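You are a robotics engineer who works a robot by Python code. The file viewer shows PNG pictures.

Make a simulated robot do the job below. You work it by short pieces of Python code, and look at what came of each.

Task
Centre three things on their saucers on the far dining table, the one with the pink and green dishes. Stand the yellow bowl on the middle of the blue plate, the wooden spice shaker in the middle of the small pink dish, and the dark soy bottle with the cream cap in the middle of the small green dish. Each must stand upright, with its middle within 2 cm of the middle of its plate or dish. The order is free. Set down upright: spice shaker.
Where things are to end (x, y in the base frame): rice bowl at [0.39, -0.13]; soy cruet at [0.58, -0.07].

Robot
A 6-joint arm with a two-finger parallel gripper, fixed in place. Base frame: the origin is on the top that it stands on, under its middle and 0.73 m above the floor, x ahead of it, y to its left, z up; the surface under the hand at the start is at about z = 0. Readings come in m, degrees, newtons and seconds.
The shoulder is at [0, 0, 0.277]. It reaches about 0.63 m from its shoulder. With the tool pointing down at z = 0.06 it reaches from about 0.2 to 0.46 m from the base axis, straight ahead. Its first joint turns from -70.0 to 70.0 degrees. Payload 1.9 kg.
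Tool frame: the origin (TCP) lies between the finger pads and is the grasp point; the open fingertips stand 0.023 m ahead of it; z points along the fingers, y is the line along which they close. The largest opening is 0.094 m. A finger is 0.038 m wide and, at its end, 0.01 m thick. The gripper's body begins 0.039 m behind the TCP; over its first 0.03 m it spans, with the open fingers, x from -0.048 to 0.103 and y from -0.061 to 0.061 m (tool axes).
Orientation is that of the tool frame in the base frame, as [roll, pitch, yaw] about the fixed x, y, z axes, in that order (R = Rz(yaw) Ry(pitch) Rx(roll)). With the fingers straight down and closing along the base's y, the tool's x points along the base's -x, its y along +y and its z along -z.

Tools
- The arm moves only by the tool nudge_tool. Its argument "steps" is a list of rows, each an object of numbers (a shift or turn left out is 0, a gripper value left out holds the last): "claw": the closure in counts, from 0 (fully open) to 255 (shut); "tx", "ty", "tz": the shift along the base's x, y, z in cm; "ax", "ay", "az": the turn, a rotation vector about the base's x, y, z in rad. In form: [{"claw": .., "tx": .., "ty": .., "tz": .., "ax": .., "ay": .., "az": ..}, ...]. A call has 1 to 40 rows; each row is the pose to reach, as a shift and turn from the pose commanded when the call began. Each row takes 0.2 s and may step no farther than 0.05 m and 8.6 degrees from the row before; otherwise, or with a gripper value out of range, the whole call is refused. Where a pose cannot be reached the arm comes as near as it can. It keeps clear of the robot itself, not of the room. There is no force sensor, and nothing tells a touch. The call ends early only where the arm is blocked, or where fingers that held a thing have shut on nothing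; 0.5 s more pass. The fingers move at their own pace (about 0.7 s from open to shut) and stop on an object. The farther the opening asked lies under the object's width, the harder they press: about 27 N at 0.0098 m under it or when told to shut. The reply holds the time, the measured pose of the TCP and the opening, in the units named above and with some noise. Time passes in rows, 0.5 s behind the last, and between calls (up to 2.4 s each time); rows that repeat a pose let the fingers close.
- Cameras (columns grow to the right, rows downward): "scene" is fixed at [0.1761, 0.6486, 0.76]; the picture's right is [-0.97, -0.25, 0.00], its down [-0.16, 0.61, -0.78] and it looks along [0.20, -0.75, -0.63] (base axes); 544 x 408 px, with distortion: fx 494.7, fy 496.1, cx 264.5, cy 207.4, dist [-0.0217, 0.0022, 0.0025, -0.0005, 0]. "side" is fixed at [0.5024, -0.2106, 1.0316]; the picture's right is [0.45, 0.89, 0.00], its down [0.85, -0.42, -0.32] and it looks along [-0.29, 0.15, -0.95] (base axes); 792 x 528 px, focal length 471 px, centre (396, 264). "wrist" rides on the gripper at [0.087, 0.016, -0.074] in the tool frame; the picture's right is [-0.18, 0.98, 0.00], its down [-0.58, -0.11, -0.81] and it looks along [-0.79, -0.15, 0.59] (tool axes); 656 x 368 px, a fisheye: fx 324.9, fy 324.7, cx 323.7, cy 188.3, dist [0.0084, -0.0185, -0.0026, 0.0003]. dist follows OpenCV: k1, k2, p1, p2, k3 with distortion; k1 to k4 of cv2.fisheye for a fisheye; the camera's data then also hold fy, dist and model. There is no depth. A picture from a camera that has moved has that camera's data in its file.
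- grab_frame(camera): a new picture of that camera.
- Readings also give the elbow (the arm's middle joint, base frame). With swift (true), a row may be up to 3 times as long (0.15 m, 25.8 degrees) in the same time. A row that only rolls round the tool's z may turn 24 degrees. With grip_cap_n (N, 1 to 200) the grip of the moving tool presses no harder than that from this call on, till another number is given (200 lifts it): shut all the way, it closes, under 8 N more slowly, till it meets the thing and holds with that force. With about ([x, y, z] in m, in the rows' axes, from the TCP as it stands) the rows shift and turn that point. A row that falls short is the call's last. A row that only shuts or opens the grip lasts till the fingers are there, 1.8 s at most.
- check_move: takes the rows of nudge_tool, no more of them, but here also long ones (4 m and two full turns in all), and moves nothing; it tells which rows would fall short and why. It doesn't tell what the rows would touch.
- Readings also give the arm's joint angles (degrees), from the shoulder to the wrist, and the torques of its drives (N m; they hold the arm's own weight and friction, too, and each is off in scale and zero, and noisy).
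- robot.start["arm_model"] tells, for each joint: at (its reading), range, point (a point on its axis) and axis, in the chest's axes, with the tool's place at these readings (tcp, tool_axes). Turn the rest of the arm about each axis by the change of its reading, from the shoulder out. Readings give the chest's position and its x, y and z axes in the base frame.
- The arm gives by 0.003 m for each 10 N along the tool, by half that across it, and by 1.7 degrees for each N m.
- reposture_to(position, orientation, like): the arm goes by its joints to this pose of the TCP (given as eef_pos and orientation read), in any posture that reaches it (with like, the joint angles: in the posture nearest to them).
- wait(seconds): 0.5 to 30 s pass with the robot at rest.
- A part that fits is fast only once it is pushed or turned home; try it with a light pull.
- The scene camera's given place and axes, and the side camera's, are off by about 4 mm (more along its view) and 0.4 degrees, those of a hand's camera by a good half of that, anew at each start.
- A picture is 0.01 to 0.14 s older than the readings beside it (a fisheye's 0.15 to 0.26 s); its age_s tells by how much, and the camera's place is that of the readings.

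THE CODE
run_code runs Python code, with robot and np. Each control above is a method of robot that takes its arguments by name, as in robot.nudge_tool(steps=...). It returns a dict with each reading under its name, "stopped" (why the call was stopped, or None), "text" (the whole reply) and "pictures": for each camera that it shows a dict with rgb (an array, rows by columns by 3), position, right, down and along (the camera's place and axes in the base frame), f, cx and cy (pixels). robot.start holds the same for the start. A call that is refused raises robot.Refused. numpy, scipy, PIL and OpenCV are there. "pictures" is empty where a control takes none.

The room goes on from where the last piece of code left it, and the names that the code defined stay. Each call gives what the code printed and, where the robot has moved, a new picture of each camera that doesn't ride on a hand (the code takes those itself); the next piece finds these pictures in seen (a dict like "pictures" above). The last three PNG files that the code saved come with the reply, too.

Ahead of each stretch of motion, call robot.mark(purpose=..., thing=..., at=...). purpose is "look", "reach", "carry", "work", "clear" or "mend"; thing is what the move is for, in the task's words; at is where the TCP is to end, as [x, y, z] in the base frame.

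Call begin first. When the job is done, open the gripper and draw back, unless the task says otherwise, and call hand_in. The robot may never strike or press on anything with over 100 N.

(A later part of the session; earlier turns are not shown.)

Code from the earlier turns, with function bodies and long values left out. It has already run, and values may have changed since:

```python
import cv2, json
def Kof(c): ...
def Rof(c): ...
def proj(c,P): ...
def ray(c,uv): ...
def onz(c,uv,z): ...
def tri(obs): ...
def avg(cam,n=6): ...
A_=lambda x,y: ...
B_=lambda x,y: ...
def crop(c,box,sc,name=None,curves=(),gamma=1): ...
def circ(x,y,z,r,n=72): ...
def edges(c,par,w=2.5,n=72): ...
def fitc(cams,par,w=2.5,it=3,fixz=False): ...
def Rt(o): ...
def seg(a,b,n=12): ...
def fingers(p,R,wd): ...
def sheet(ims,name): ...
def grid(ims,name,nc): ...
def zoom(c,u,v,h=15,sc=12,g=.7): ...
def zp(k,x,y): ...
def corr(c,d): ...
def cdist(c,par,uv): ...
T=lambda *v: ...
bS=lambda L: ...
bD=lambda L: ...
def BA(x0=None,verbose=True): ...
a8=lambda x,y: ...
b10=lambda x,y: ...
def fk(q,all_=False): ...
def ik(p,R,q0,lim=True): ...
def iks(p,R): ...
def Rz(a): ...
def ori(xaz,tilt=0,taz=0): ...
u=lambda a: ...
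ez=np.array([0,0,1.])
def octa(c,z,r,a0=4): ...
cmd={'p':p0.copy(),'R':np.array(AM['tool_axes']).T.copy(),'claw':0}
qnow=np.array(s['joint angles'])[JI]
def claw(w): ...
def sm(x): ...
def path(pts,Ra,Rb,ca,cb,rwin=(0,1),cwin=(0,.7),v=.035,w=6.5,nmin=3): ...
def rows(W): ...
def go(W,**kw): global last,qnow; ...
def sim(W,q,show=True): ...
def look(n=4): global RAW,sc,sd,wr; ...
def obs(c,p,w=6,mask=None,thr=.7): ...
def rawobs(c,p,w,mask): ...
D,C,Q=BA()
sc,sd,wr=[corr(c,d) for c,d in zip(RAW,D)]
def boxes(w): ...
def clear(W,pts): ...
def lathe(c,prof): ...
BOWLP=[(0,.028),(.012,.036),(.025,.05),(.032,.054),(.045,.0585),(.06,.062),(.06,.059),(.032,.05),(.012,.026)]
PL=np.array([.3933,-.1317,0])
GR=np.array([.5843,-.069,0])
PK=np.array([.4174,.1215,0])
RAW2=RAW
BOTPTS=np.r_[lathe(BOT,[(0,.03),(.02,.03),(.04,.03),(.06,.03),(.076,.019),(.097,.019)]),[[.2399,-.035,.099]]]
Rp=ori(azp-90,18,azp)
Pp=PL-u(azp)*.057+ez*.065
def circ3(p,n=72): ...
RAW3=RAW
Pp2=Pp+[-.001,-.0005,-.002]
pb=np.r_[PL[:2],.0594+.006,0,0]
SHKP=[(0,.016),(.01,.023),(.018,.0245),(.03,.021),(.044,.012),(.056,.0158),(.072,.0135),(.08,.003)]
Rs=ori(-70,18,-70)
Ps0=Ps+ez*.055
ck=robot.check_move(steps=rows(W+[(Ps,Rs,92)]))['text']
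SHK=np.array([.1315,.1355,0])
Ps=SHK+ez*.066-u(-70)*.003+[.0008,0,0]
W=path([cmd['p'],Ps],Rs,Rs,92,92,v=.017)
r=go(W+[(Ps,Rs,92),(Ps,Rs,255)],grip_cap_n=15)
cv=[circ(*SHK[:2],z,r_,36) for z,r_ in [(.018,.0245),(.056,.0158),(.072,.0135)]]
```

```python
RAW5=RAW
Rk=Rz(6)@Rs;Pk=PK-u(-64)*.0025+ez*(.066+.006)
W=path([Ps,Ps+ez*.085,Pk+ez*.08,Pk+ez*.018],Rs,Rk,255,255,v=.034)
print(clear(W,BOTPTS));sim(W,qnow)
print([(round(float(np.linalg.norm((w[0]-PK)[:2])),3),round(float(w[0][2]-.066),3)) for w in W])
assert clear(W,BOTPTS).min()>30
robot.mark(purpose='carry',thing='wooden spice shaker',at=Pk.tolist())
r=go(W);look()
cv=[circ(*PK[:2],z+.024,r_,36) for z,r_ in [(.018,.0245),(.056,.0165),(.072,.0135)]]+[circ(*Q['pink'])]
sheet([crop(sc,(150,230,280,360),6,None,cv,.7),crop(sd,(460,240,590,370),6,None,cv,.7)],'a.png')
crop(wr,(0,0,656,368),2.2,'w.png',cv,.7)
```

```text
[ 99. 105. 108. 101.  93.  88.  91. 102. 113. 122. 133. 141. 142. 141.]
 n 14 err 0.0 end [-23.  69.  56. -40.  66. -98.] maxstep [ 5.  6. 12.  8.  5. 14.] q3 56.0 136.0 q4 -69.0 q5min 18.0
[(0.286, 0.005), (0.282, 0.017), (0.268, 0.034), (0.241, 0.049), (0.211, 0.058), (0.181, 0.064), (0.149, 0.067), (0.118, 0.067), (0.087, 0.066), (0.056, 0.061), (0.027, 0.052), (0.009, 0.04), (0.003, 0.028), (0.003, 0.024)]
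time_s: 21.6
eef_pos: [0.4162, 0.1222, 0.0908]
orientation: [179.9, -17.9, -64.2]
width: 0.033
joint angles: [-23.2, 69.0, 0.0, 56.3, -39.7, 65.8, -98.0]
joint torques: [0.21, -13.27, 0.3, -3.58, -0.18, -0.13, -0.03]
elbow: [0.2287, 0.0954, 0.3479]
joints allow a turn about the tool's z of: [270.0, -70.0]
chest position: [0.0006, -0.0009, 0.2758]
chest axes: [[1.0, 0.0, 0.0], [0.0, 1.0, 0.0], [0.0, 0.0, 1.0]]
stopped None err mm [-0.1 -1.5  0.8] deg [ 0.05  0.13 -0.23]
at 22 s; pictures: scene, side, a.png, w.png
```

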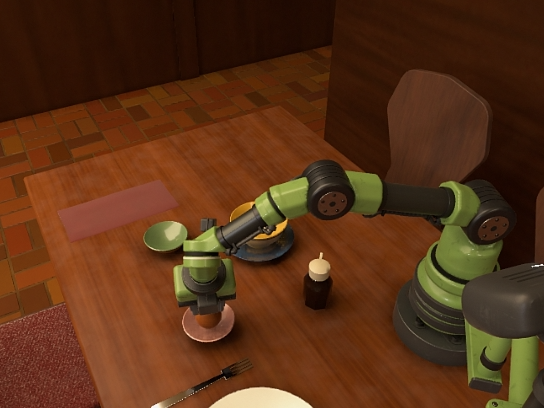

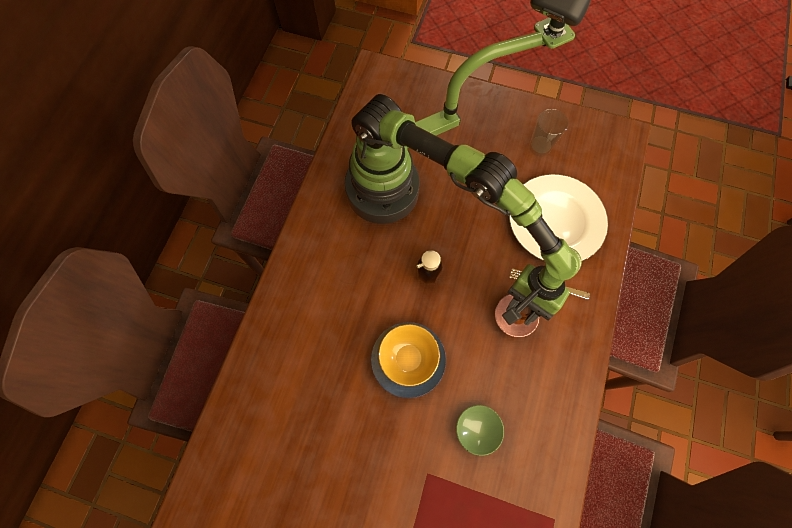

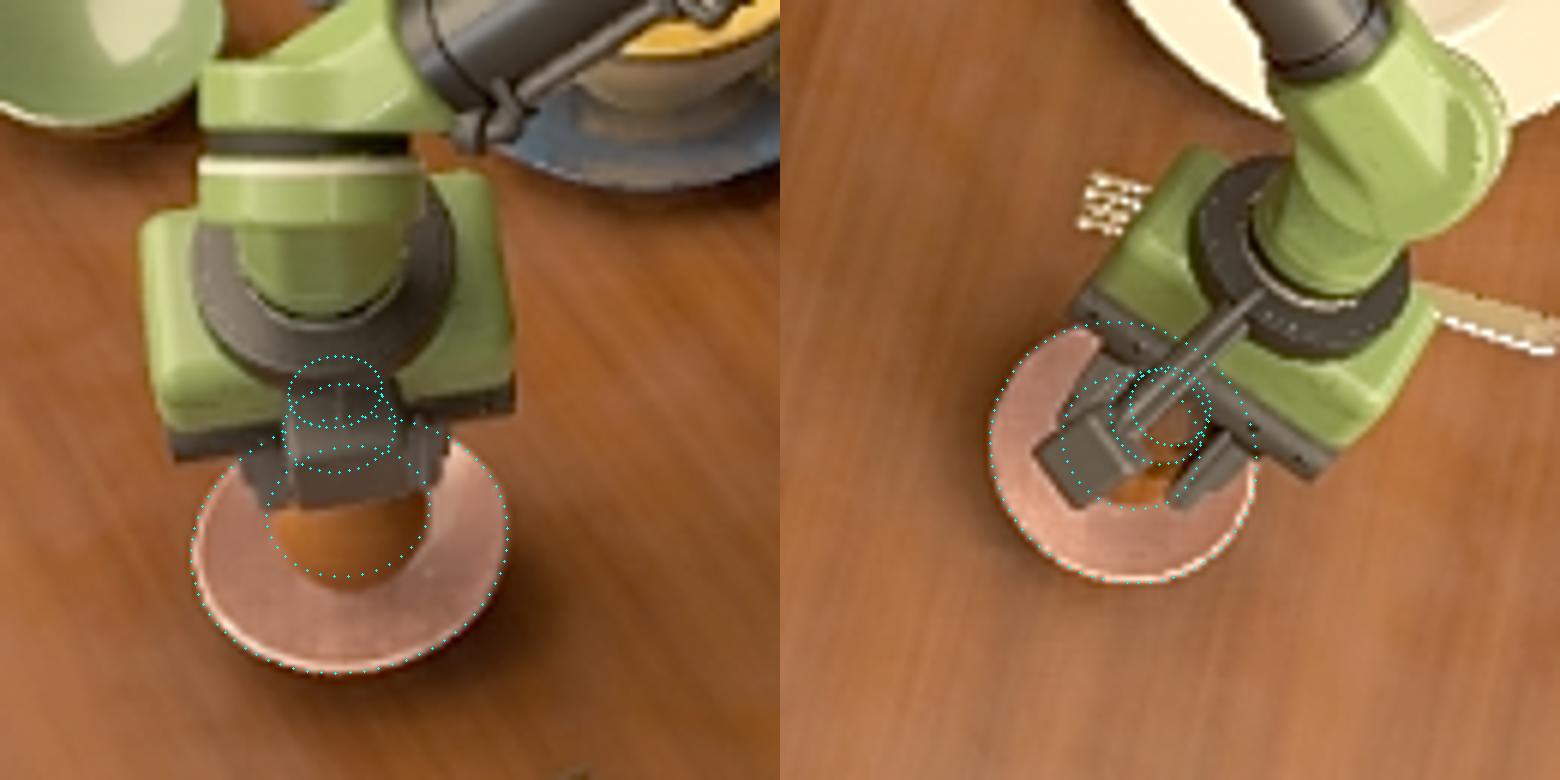

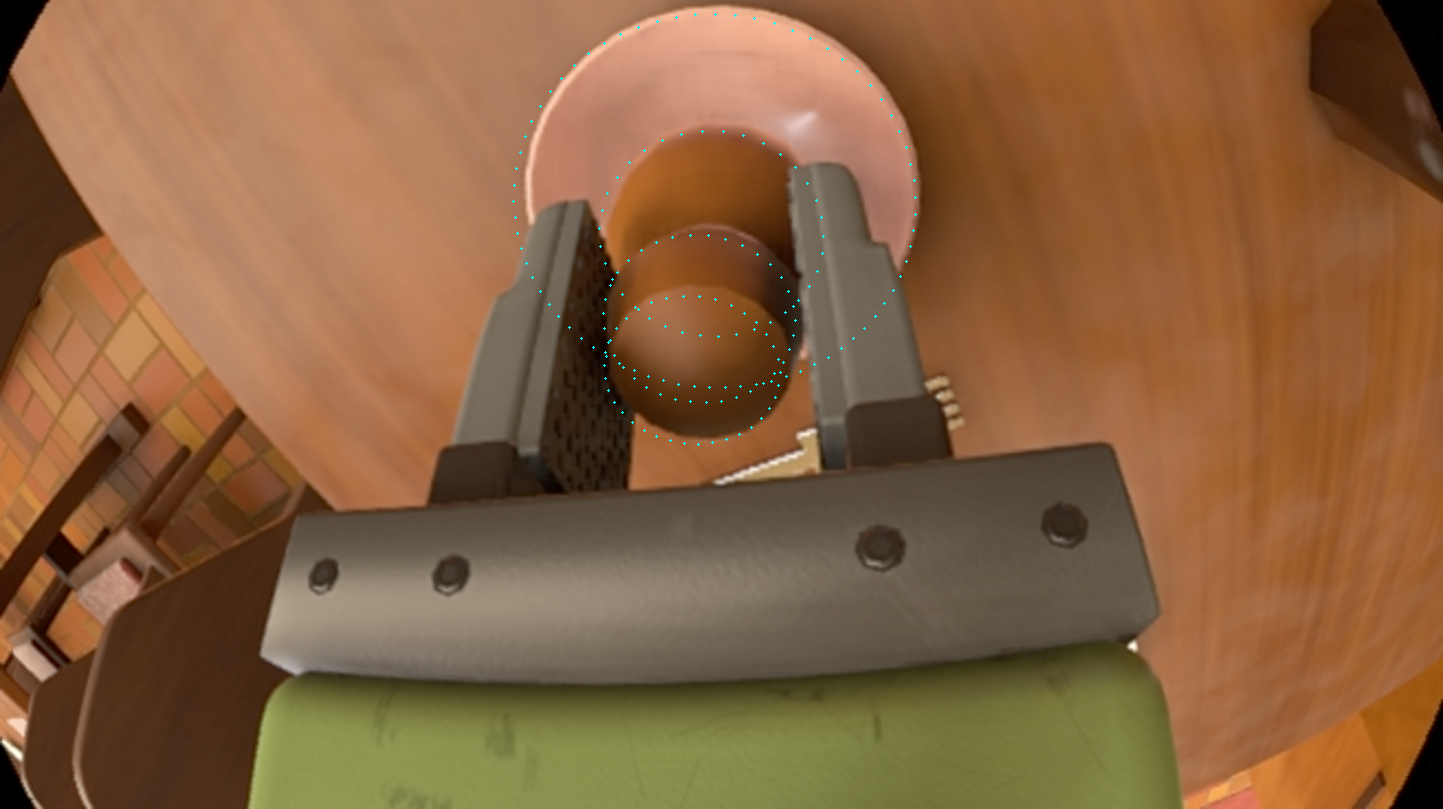

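```python
RAW6=RAW
Pk2=Pk+[-.0008,-.0005,0]
r=go(path([cmd['p'],Pk2],Rk,Rk,255,255,v=.007));look()
cv=[circ(*PK[:2],z+.006,r_,36) for z,r_ in [(.018,.0245),(.056,.0165),(.072,.0135)]]+[circ(*Q['pink'])]
sheet([crop(sc,(170,280,250,360),9,None,(),.7),crop(sd,(480,270,560,350),9,None,cv,.7)],'a.png')
dd=dict(rgb=np.abs(RAW[2]['rgb'].astype(int)-RAW6[2]['rgb']).clip(0,63).astype(np.uint8)*4)
sheet([crop(wr,(200,0,450,240),3,None,cv,.7),crop(dd,(200,0,450,240),3)],'w.png')
```

```text
time_s: 22.6
eef_pos: [0.4151, 0.1227, 0.0734]
orientation: [179.8, -17.9, -64.2]
width: 0.033
joint angles: [-23.4, 71.8, 0.0, 55.2, -39.5, 64.0, -96.5]
joint torques: [-0.41, -11.17, 0.28, -3.64, -0.1, -0.06, -0.1]
elbow: [0.2323, 0.0998, 0.3339]
joints allow a turn about the tool's z of: [260.0, -70.0]
chest position: [0.0006, -0.0009, 0.2758]
chest axes: [[1.0, 0.0, 0.0], [0.0, 1.0, 0.0], [0.0, 0.0, 1.0]]
stopped None err mm [-0.4 -0.5  1.4] deg [ 0.01  0.21 -0.26]
at 23 s; pictures: scene, side, a.png, w.png
```

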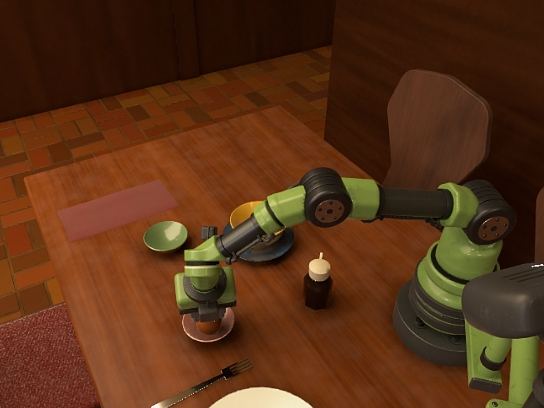

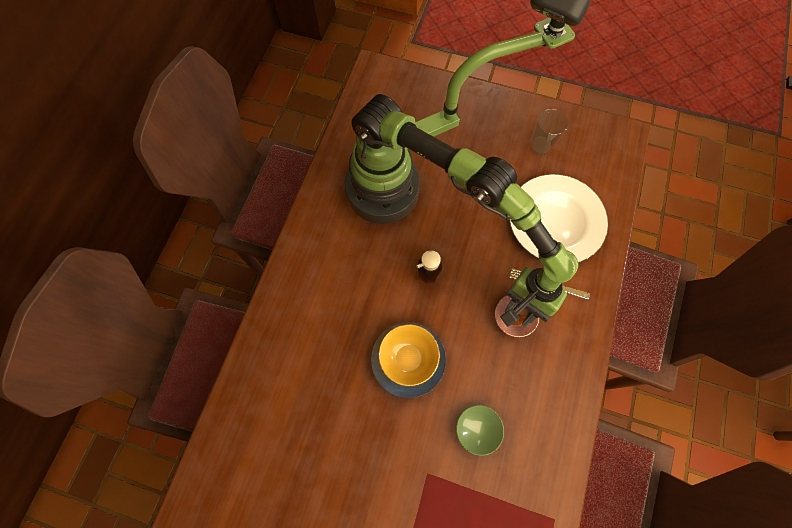

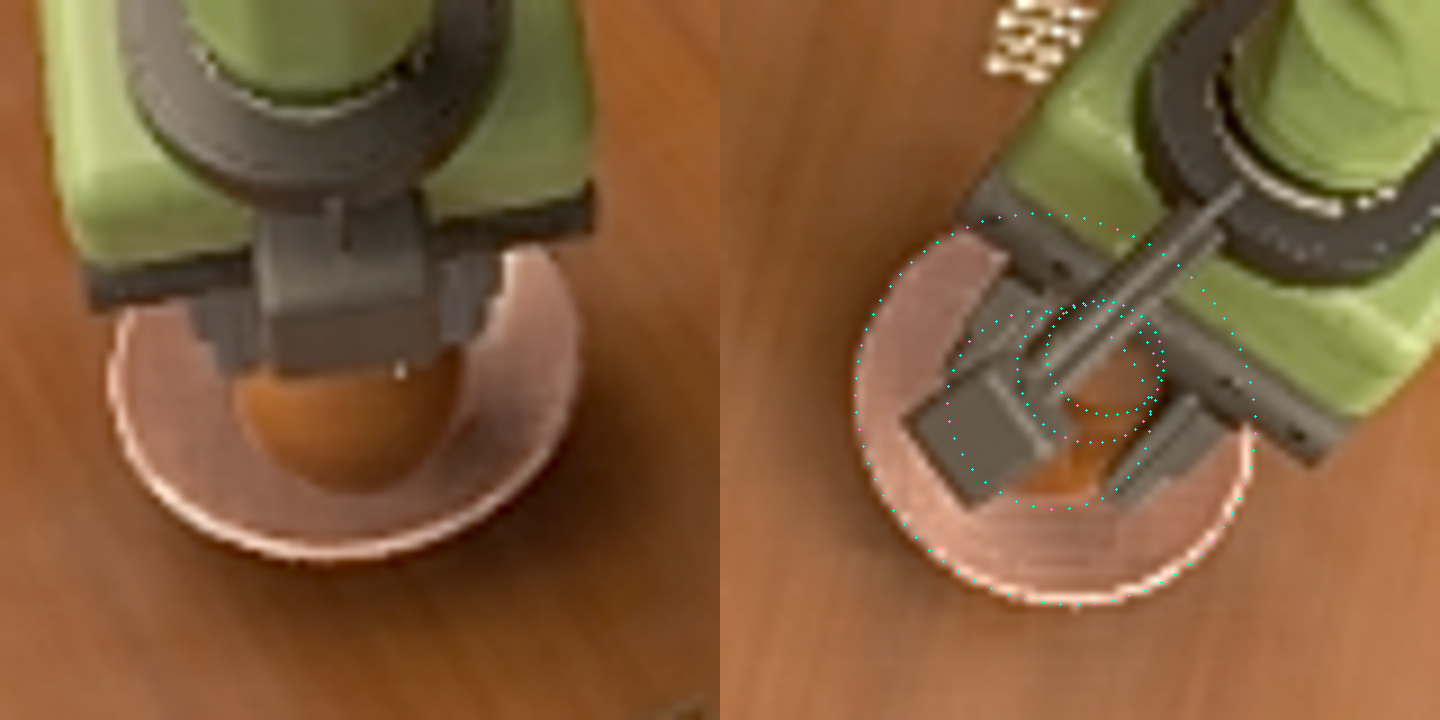

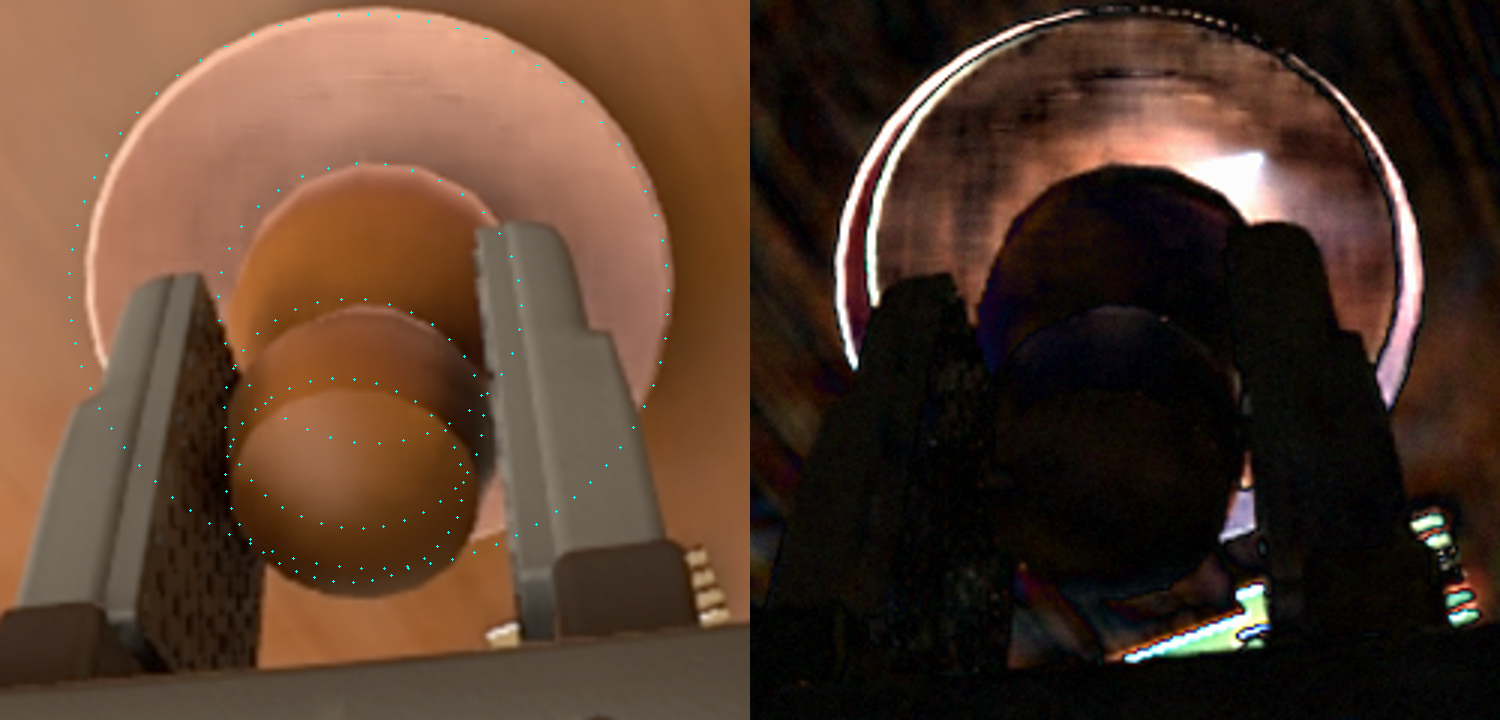

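```python
RAW7=RAW
Pk3=Pk2-ez*.0025
r=go([(Pk2-ez*.0013,Rk,255),(Pk3,Rk,255)]);look()
dd=dict(rgb=np.abs(RAW[2]['rgb'].astype(int)-RAW7[2]['rgb']).clip(0,63).astype(np.uint8)*4)
sheet([crop(wr,(200,0,450,240),3,None,(),.7),crop(dd,(200,0,450,240),3)],'w.png')
def shift(a,b,box):
    f=lambda c:cv2.cvtColor(c['rgb'],cv2.COLOR_RGB2GRAY).astype(np.float32)
    A=f(a)[box[1]:box[3],box[0]:box[2]];res=cv2.matchTemplate(f(b),A,cv2.TM_CCOEFF_NORMED);loc=cv2.minMaxLoc(res)[3]
    M=np.array([[1,0,loc[0]],[0,1,loc[1]]],np.float32);_,M=cv2.findTransformECC(A,f(b),M,cv2.MOTION_TRANSLATION,(3,100,1e-6),None,3);return M[:,2]-box[:2]
bx_=(180,275,232,305);print(shift(RAW6[0],RAW7[0],(180,269,232,299)),shift(RAW7[0],RAW[0],bx_))
```

```text
time_s: 23.2
eef_pos: [0.4152, 0.1228, 0.0734]
orientation: [179.8, -18.0, -64.2]
width: 0.033
joint angles: [-23.4, 71.8, 0.0, 55.2, -39.6, 64.0, -96.4]
joint torques: [-0.35, -8.22, 0.32, -3.03, 0.02, -0.23, -0.1]
elbow: [0.2323, 0.0998, 0.3339]
joints allow a turn about the tool's z of: [260.0, -70.0]
chest position: [0.0006, -0.0009, 0.2758]
chest axes: [[1.0, 0.0, 0.0001], [0.0, 1.0, 0.0], [-0.0001, 0.0, 1.0]]
stopped None err mm [-0.3 -0.4  3.9] deg [-0.08  0.17 -0.26]
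[0.8947 7.7902] [-0.0463  0.1485]
at 23 s; pictures: scene, side, w.png
```

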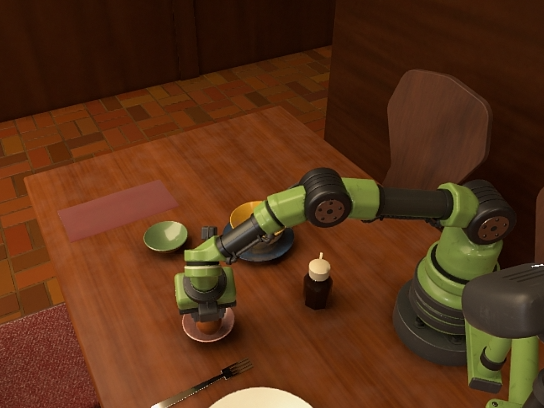

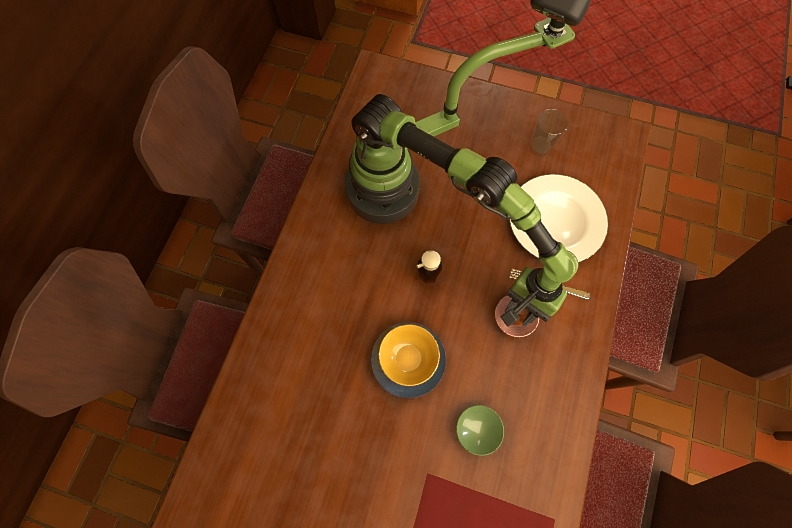

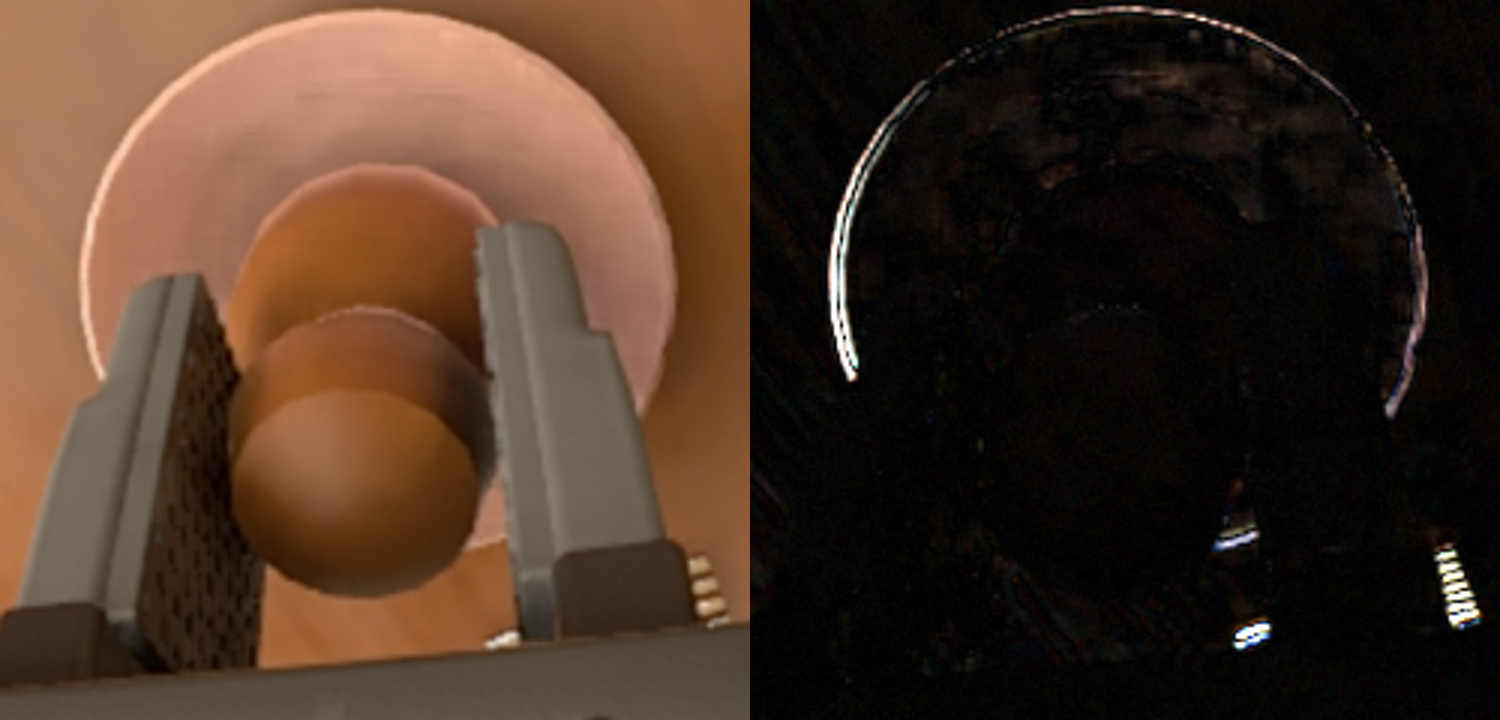

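```python
BOT=np.array([.2382,.0005,0])
Rc=ori(-63.5,62,-63.5);Pc=BOT+ez*.052-Rc[:,2]*.007;Pc0=Pc-Rc[:,2]*.07
OBS=dict(shk=lathe(PK+ez*.007,SHKP),pink=circ(*Q['pink']),bowl=lathe(PL+ez*.007,BOWLP),green=circ(*Q['green']),bot=BOTPTS)
W7=path([Pk2,Pk2-Rk[:,2]*.11,Pc0-Rc[:,2]*.075+[.03,0,.01],Pc0],Rk,Rc,92,0,rwin=(.12,.95),cwin=(0,.7))
W8=path([Pc0,Pc],Rc,Rc,0,0,v=.018)
for k,v in OBS.items(): print(k,clear(W7+W8,v))
q=sim(W7,qnow);q=sim(W8,q)
Rg=ori(-17,62,-17);Pg=GR+ez*.059-Rg[:,2]*.007
W9=path([Pc,Pc+ez*.13,Pg+[-.04,.07,.11],Pg+ez*.07,Pg+ez*.02],Rc,Rg,106,106,rwin=(.15,1))
W10=path([Pg+ez*.02,Pg],Rg,Rg,106,106,v=.008)
for k,v in OBS.items():
    if k!='bot':
        print(k,clear(W9+W10,v).min(),'bottle to it',min(np.linalg.norm((((BOTPTS[::3]-Pc)@Rc)@R.T+p)[:,None]-v[None,::3],axis=2).min() for p,R,c in W9).round(3))
q=sim(W9,q);q=sim(W10,q);print(np.array([w[0] for w in W9]))
print(robot.check_move(steps=rows(W7[::-1][::2][::-1]+W8[::-1][::2][::-1]+W9+W10))['text'])
cv=[octa(BOT,0,.030),octa(BOT,.058,.030),circ(*BOT[:2],.076,.0188,36)]
sheet([crop(corr(RAW2[2],D[2]),(586,200,656,368),5,None,cv,.5),crop(corr(RAW3[2],D[2]),(570,0,656,190),4.5,None,cv,.5),crop(corr(RAW6[2],D[2]),(570,0,656,110),7,None,cv,.5)],'a.png')
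```

```text
shk [ 14.  14.  15.  28.  41.  54.  66.  80.  97. 119. 135. 139. 139. 138.
 134. 130. 128. 128. 128.]
pink [ 21.  35.  56.  73.  78.  80.  83.  86.  92. 103. 112. 115. 116. 115.
 111. 107. 105. 105. 105.]
bowl [145. 157. 165. 174. 181. 187. 192. 197. 196. 191. 181. 171. 168. 163.
 149. 135. 121. 108. 104.]
green [181. 190. 207. 229. 246. 259. 270. 280. 291. 301. 304. 301. 299. 295.
 284. 273. 263. 253. 250.]
bot [137. 138. 132. 115.  94.  78.  66.  56.  51.  46.  44.  42.  40.  36.
  27.  19.  17.  13.   8.]
 n 13 err 0.0 end [-54.  63. 124. -86.  69. -12.] maxstep [ 4.  7. 12.  8.  4. 12.] q3 55.0 124.0 q4 -86.0 q5min 60.0
 n 6 err 0.0 end [ -39.   72.  125. -106.   70.   -1.] maxstep [3. 2. 1. 5. 1. 3.] q3 124.0 125.0 q4 -106.0 q5min 69.0
shk 76.0 bottle to it 0.093
pink 93.0 bottle to it 0.09
bowl 23.0 bottle to it 0.041
green 11.0 bottle to it 0.016
 n 17 err 0.0 end [   3.   89.   36. -120.   16.  -60.] maxstep [ 4.  7. 13.  7.  9.  9.] q3 36.0 128.0 q4 -136.0 q5min 16.0
 n 4 err 0.0 end [   3.   95.   27. -111.   15.  -69.] maxstep [0. 2. 3. 4. 0. 3.] q3 27.0 36.0 q4 -120.0 q5min 15.0
[[ 0.2356  0.006   0.0593]
 [ 0.2373  0.006   0.0712]
 [ 0.2447  0.0058  0.0897]
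 [ 0.2629  0.0051  0.1107]
 [ 0.2913  0.0035  0.1285]
 [ 0.3229  0.0011  0.1404]
 [ 0.3557 -0.0022  0.148 ]
 [ 0.389  -0.0064  0.1523]
 [ 0.4222 -0.0115  0.1538]
 [ 0.4547 -0.0177  0.1527]
 [ 0.4873 -0.0255  0.1489]
 [ 0.519  -0.0349  0.1417]
 [ 0.5481 -0.0465  0.1297]
 [ 0.5679 -0.0577  0.1139]
 [ 0.5765 -0.0648  0.0977]
 [ 0.5783 -0.067   0.0862]
 [ 0.5784 -0.0672  0.0823]]
every row is in reach
at 23 s; pictures: scene, side, a.png
```

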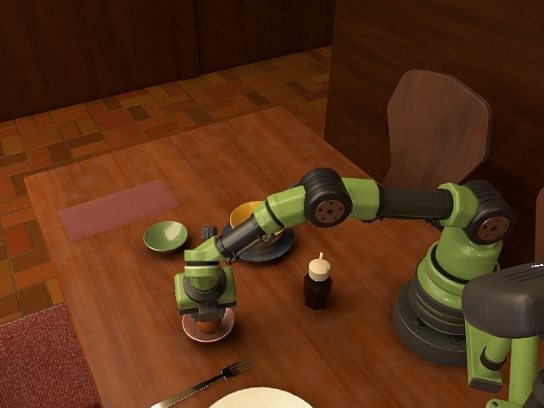

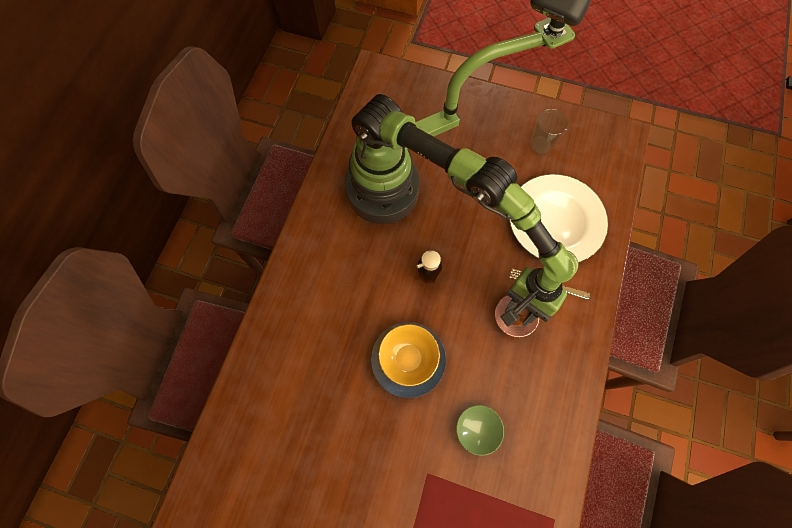

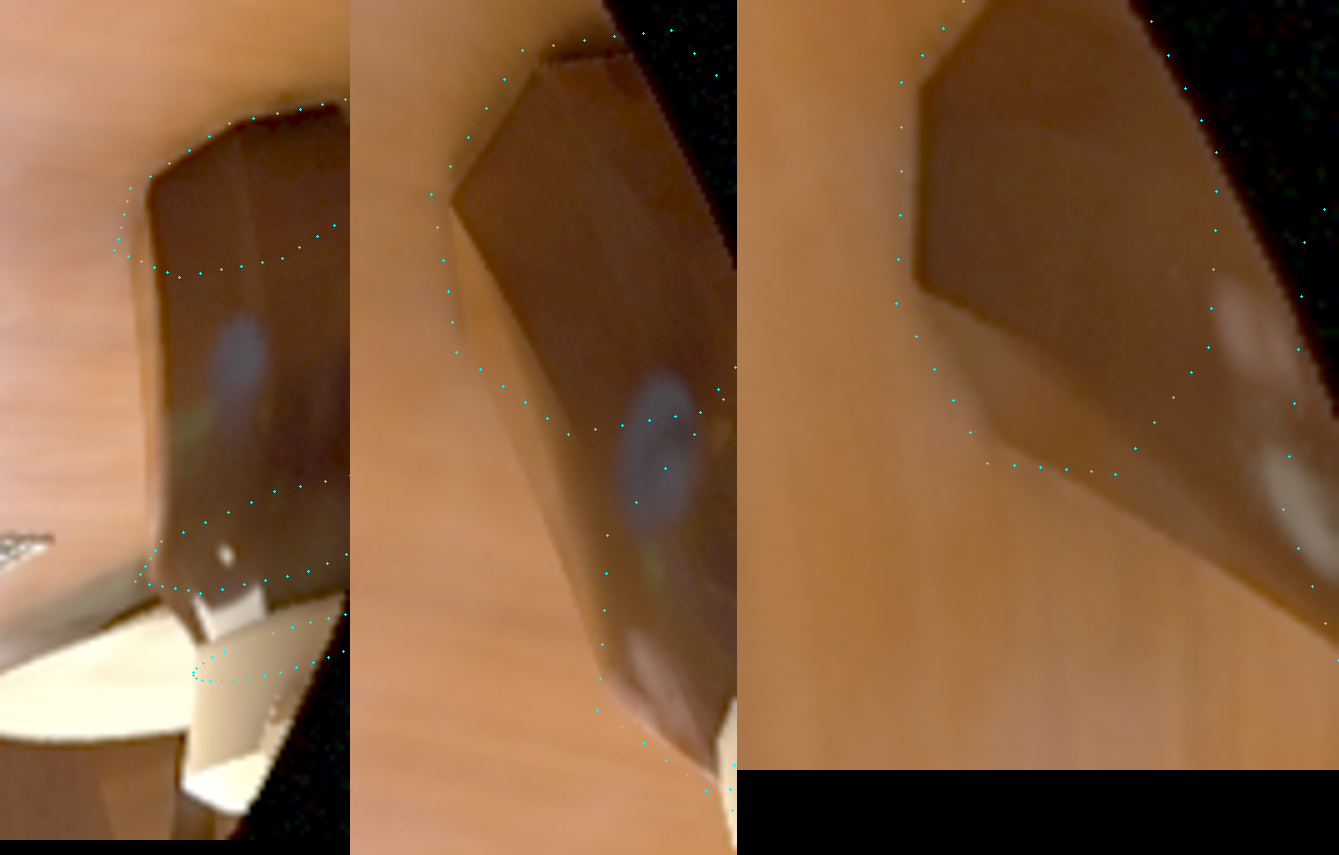

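```python
robot.mark(purpose='clear',thing='wooden spice shaker',at=W7[3][0].tolist())
r=go([(Pk2,Rk,140),(Pk2,Rk,92)])
robot.mark(purpose='reach',thing='dark soy bottle with the cream cap',at=Pc.tolist())
r=go(W7);look()
cv=[octa(BOT,0,.028),octa(BOT,.058,.028),circ(*BOT[:2],.095,.0188,36)]+fingers(cmd['p'],cmd['R'],r['width'])
sheet([crop(sc,(170,220,400,360),4,None,cv,.7),crop(sd,(400,200,560,350),4,None,cv,.7)],'a.png')
crop(wr,(0,0,656,368),2.2,'w.png',cv,.7)
```

```text
time_s: 23.8
eef_pos: [0.4157, 0.1239, 0.0706]
orientation: [179.7, -18.0, -63.7]
width: 0.0598
joint angles: [-23.4, 71.9, 0.0, 55.4, -39.6, 63.5, -96.6]
joint torques: [0.09, -13.54, 0.32, -3.4, -0.15, -0.09, -0.09]
elbow: [0.2323, 0.0998, 0.3339]
joints allow a turn about the tool's z of: [260.0, -70.0]
chest position: [0.0006, -0.0009, 0.2758]
chest axes: [[1.0, 0.0, 0.0], [0.0, 1.0, 0.0], [0.0, 0.0, 1.0]]
stopped None err mm [ 0.2  0.7 -1.4] deg [-0.13  0.26  0.21]
time_s: 26.9
eef_pos: [0.2058, 0.0608, 0.0882]
orientation: [-179.8, -62.1, -63.4]
width: 0.0939
joint angles: [-53.8, 63.5, 0.0, 124.1, -85.8, 69.2, -11.0]
joint torques: [0.01, -7.6, 0.31, 0.63, 0.08, 0.64, -0.05]
elbow: [0.1429, 0.1937, 0.3695]
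joints allow a turn about the tool's z of: [180.0, -160.0]
chest position: [0.0006, -0.0009, 0.2758]
chest axes: [[1.0, 0.0, 0.0], [0.0, 1.0, 0.0], [0.0, 0.0, 1.0]]
stopped None err mm [-2.1 -0.5  0.1] deg [-0.05 -0.13  0.28]
at 27 s; pictures: scene, side, a.png, w.png
```

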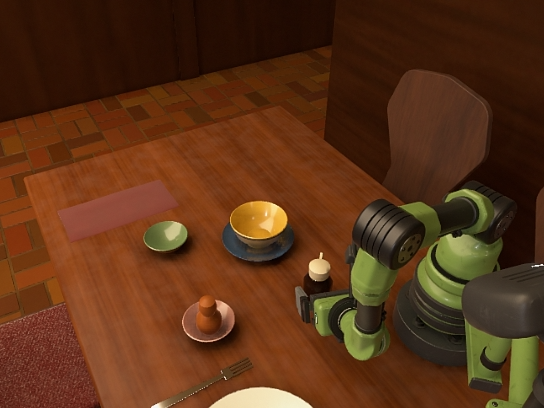

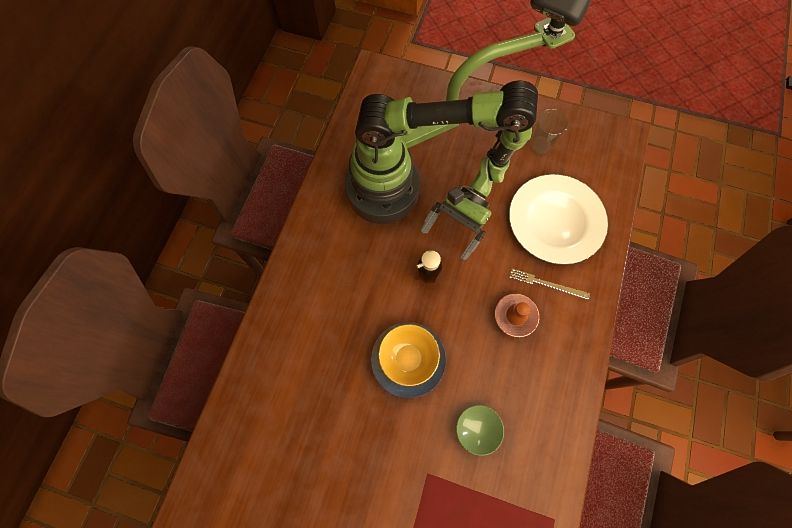

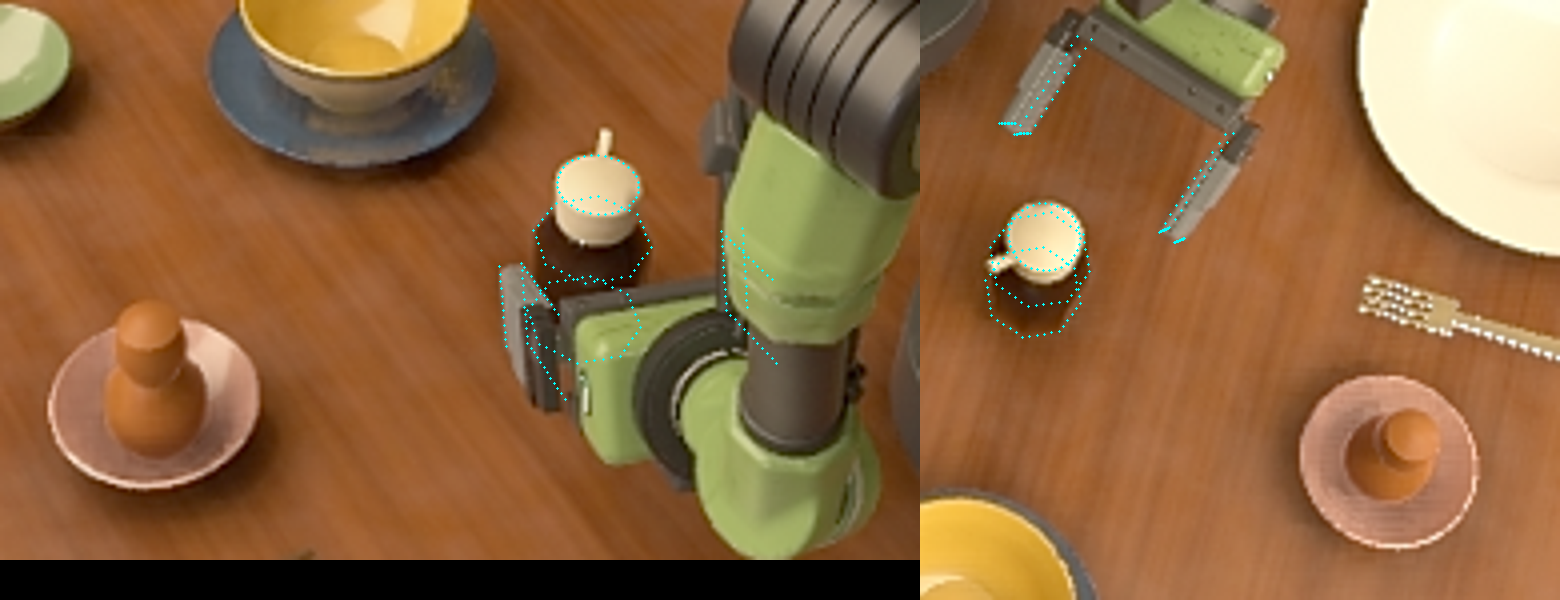

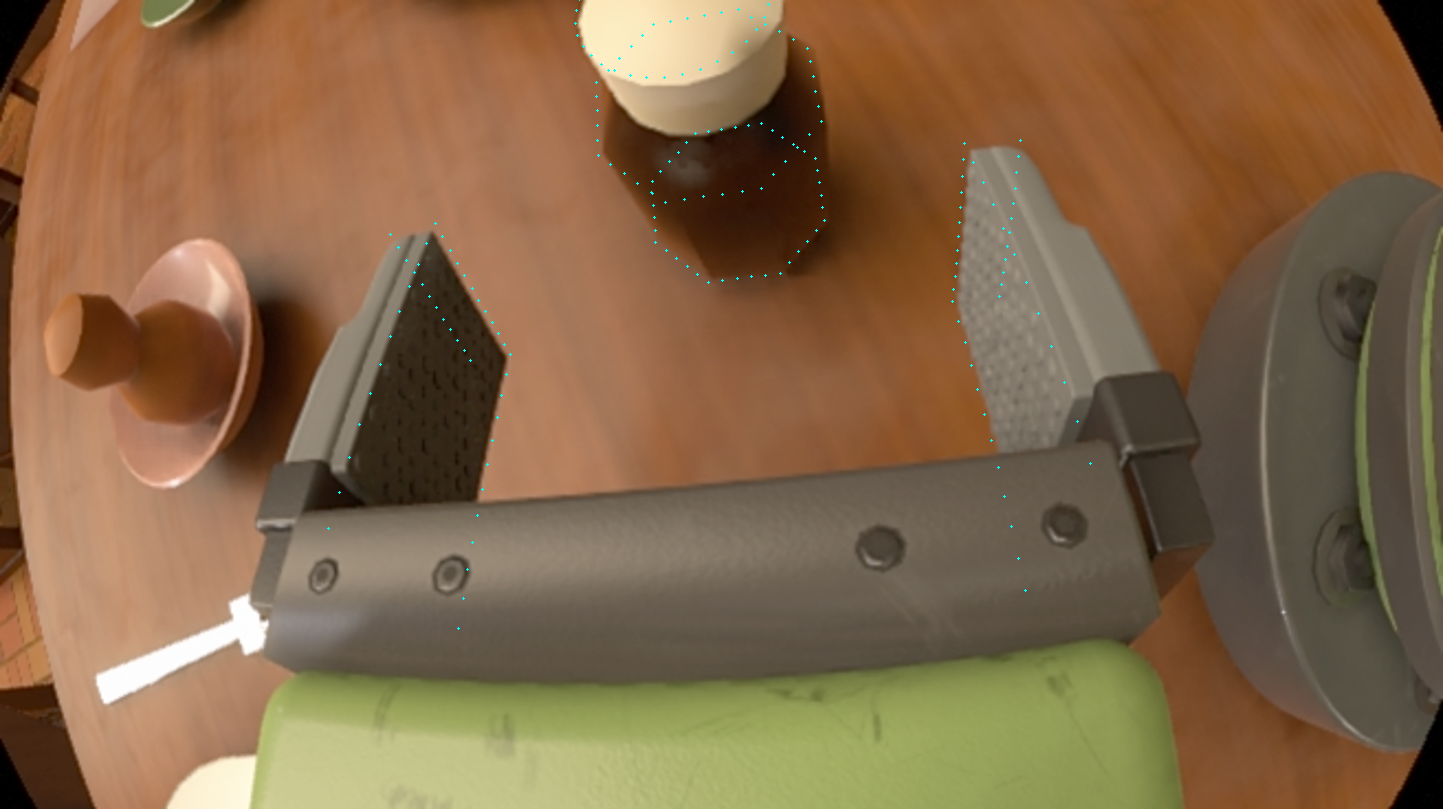

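```python
RAW8=RAW
r=go(W8+[(Pc,Rc,255)],grip_cap_n=25);look()
cv=[octa(BOT,0,.028),octa(BOT,.058,.028),circ(*BOT[:2],.095,.0188,36)]
sheet([crop(sc,(270,220,400,360),6,None,cv,.7),crop(sd,(390,190,520,330),6,None,cv,.7)],'a.png')
crop(wr,(0,0,656,368),2.2,'w.png',cv,.7)
```

```text
time_s: 29.4
eef_pos: [0.2352, 0.0048, 0.0556]
orientation: [-180.0, -62.1, -63.3]
width: 0.0553
joint angles: [-39.1, 71.8, 0.0, 124.8, -106.1, 70.2, -0.6]
joint torques: [0.04, -8.28, 0.29, 0.6, 0.18, 0.72, -0.09]
elbow: [0.1938, 0.161, 0.3307]
joints allow a turn about the tool's z of: [170.0, -170.0]
chest position: [0.0006, -0.0009, 0.2758]
chest axes: [[1.0, 0.0, 0.0], [0.0, 1.0, 0.0], [0.0, 0.0, 1.0]]
stopped None err mm [-0.2 -1.2  0.3] deg [-0.09 -0.04  0.2 ]
at 29 s; pictures: scene, side, a.png, w.png
```

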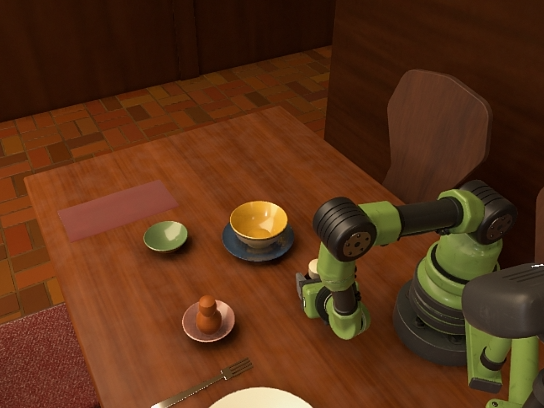

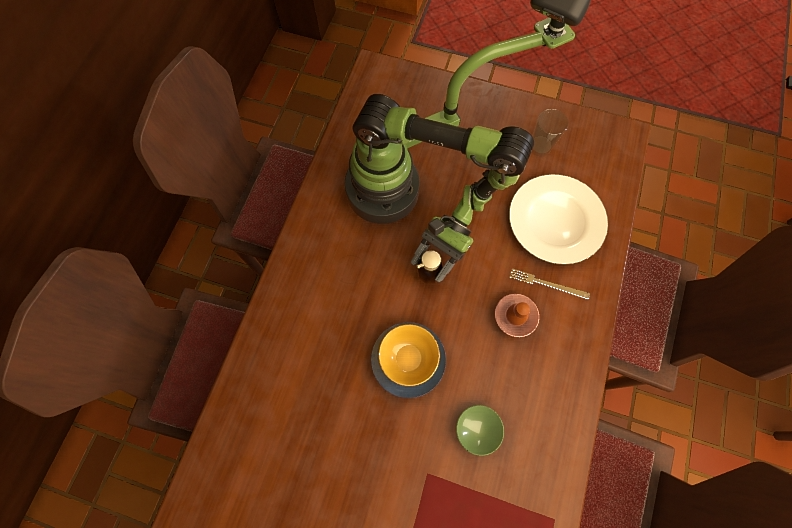

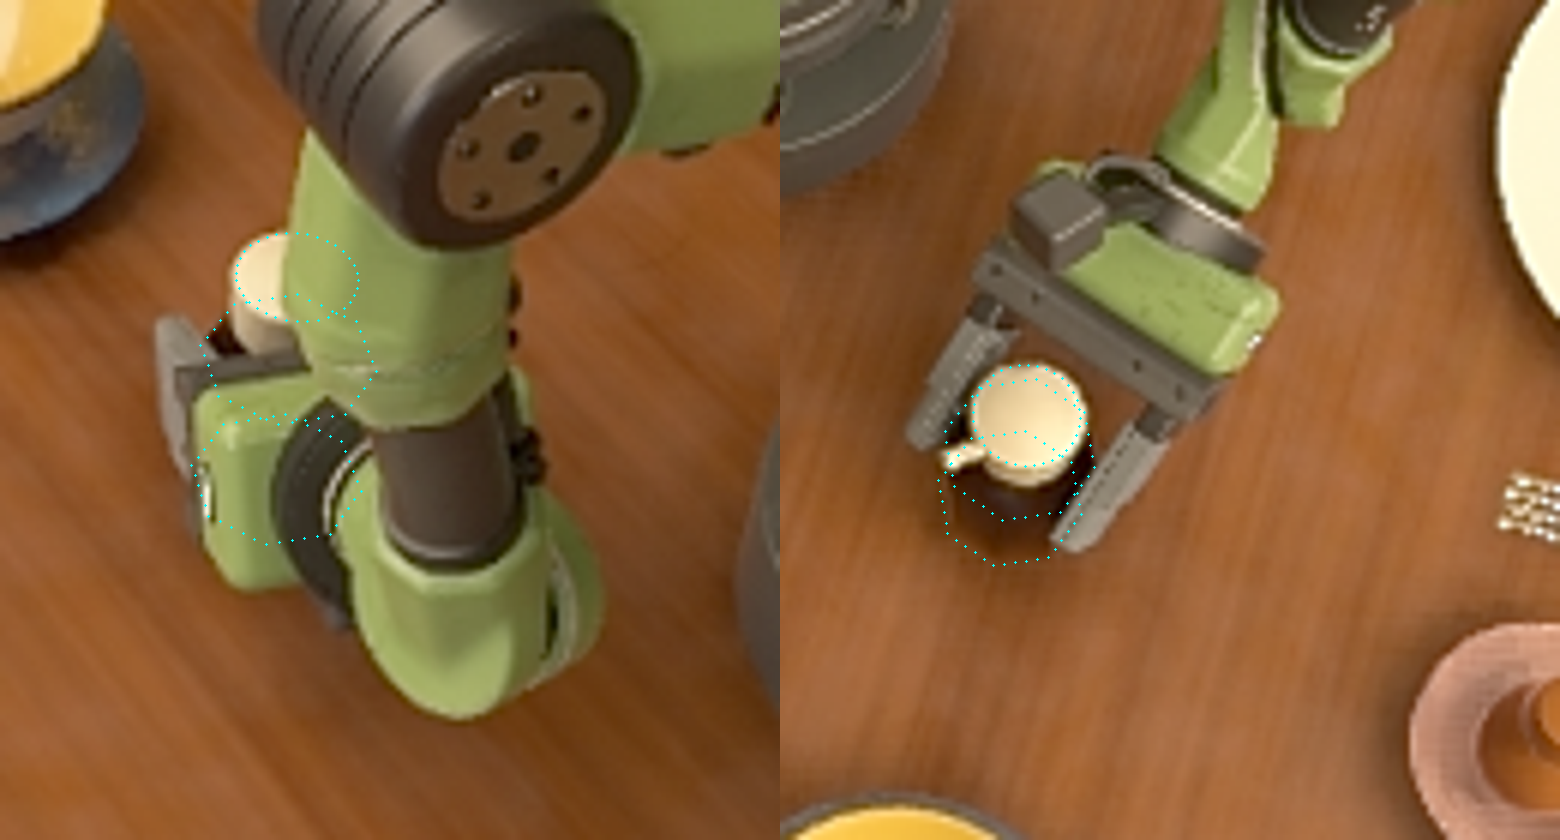

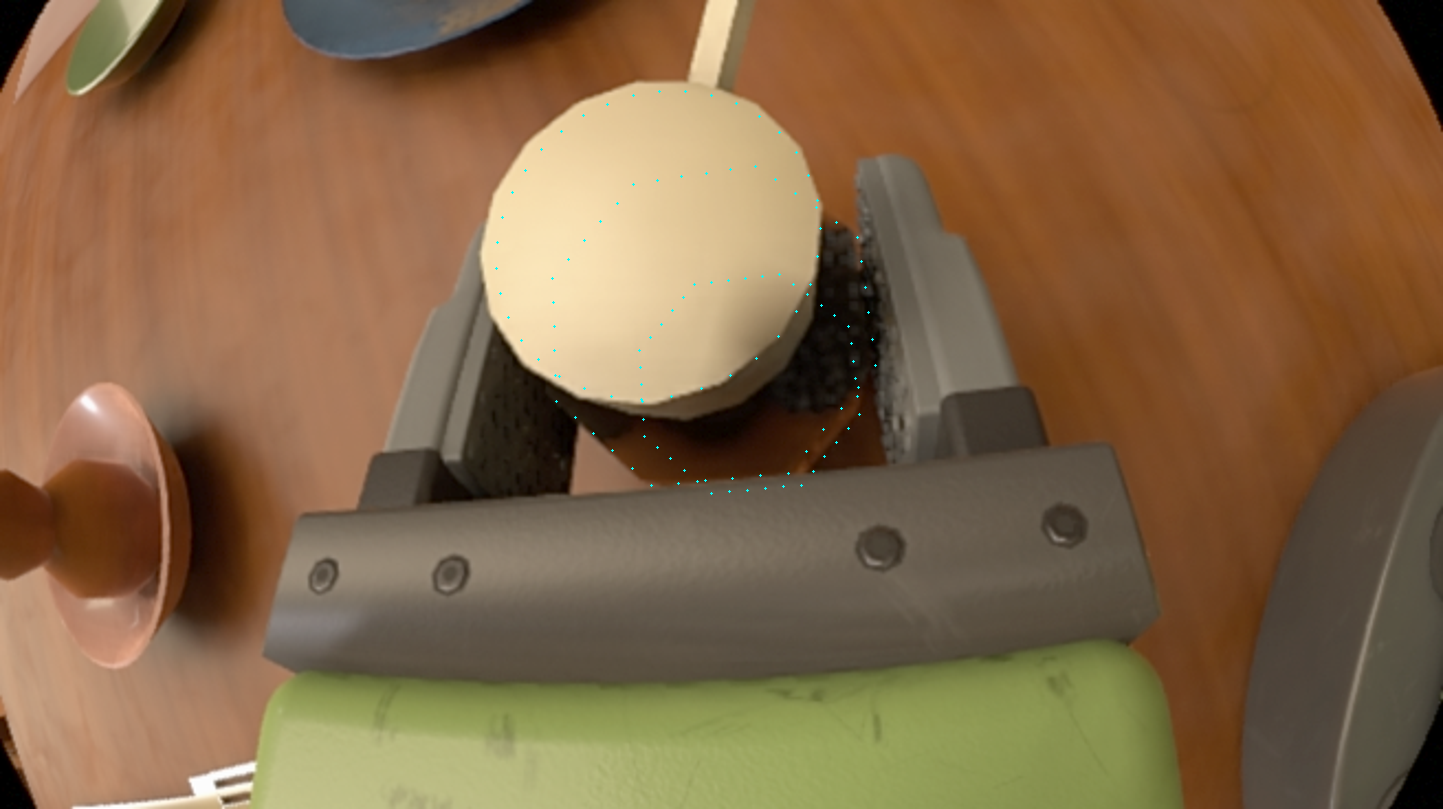

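```python
RAW9=RAW
print(fitc([sc,sd],Q['green']))
W9=[(p,R,255) for p,R,c in W9]
robot.mark(purpose='carry',thing='dark soy bottle with the cream cap',at=Pg.tolist())
r=go(W9);look()
cv=[octa(GR,.027,.028,50.5),circ(*GR[:2],.095+.027,.0188,36),circ(*Q['green'])]
sheet([crop(sc,(120,150,250,280),6,None,cv,.7),crop(sd,(410,340,540,470),6,None,cv,.7)],'a.png')
crop(wr,(0,0,656,368),2.2,'w.png',cv,.7)
```

```text
(array([ 0.5853, -0.0685,  0.0271,  0.0471]), np.float64(0.302581343637884))
time_s: 33.2
eef_pos: [0.5775, -0.07, 0.0829]
orientation: [-179.5, -62.1, -17.4]
width: 0.0553
joint angles: [3.5, 88.8, 0.0, 36.2, -122.2, 15.5, -58.3]
joint torques: [0.06, -15.44, 0.31, -6.04, -0.09, 0.45, -0.16]
elbow: [0.2586, -0.0152, 0.2592]
joints allow a turn about the tool's z of: [230.0, -110.0]
chest position: [0.0006, -0.0009, 0.2758]
chest axes: [[1.0, 0.0, 0.0], [0.0, 1.0, 0.0], [0.0, 0.0, 1.0]]
stopped None err mm [-0.9 -2.8  0.6] deg [ 0.19 -0.16  0.04]
at 33 s; pictures: scene, side, a.png, w.png
```

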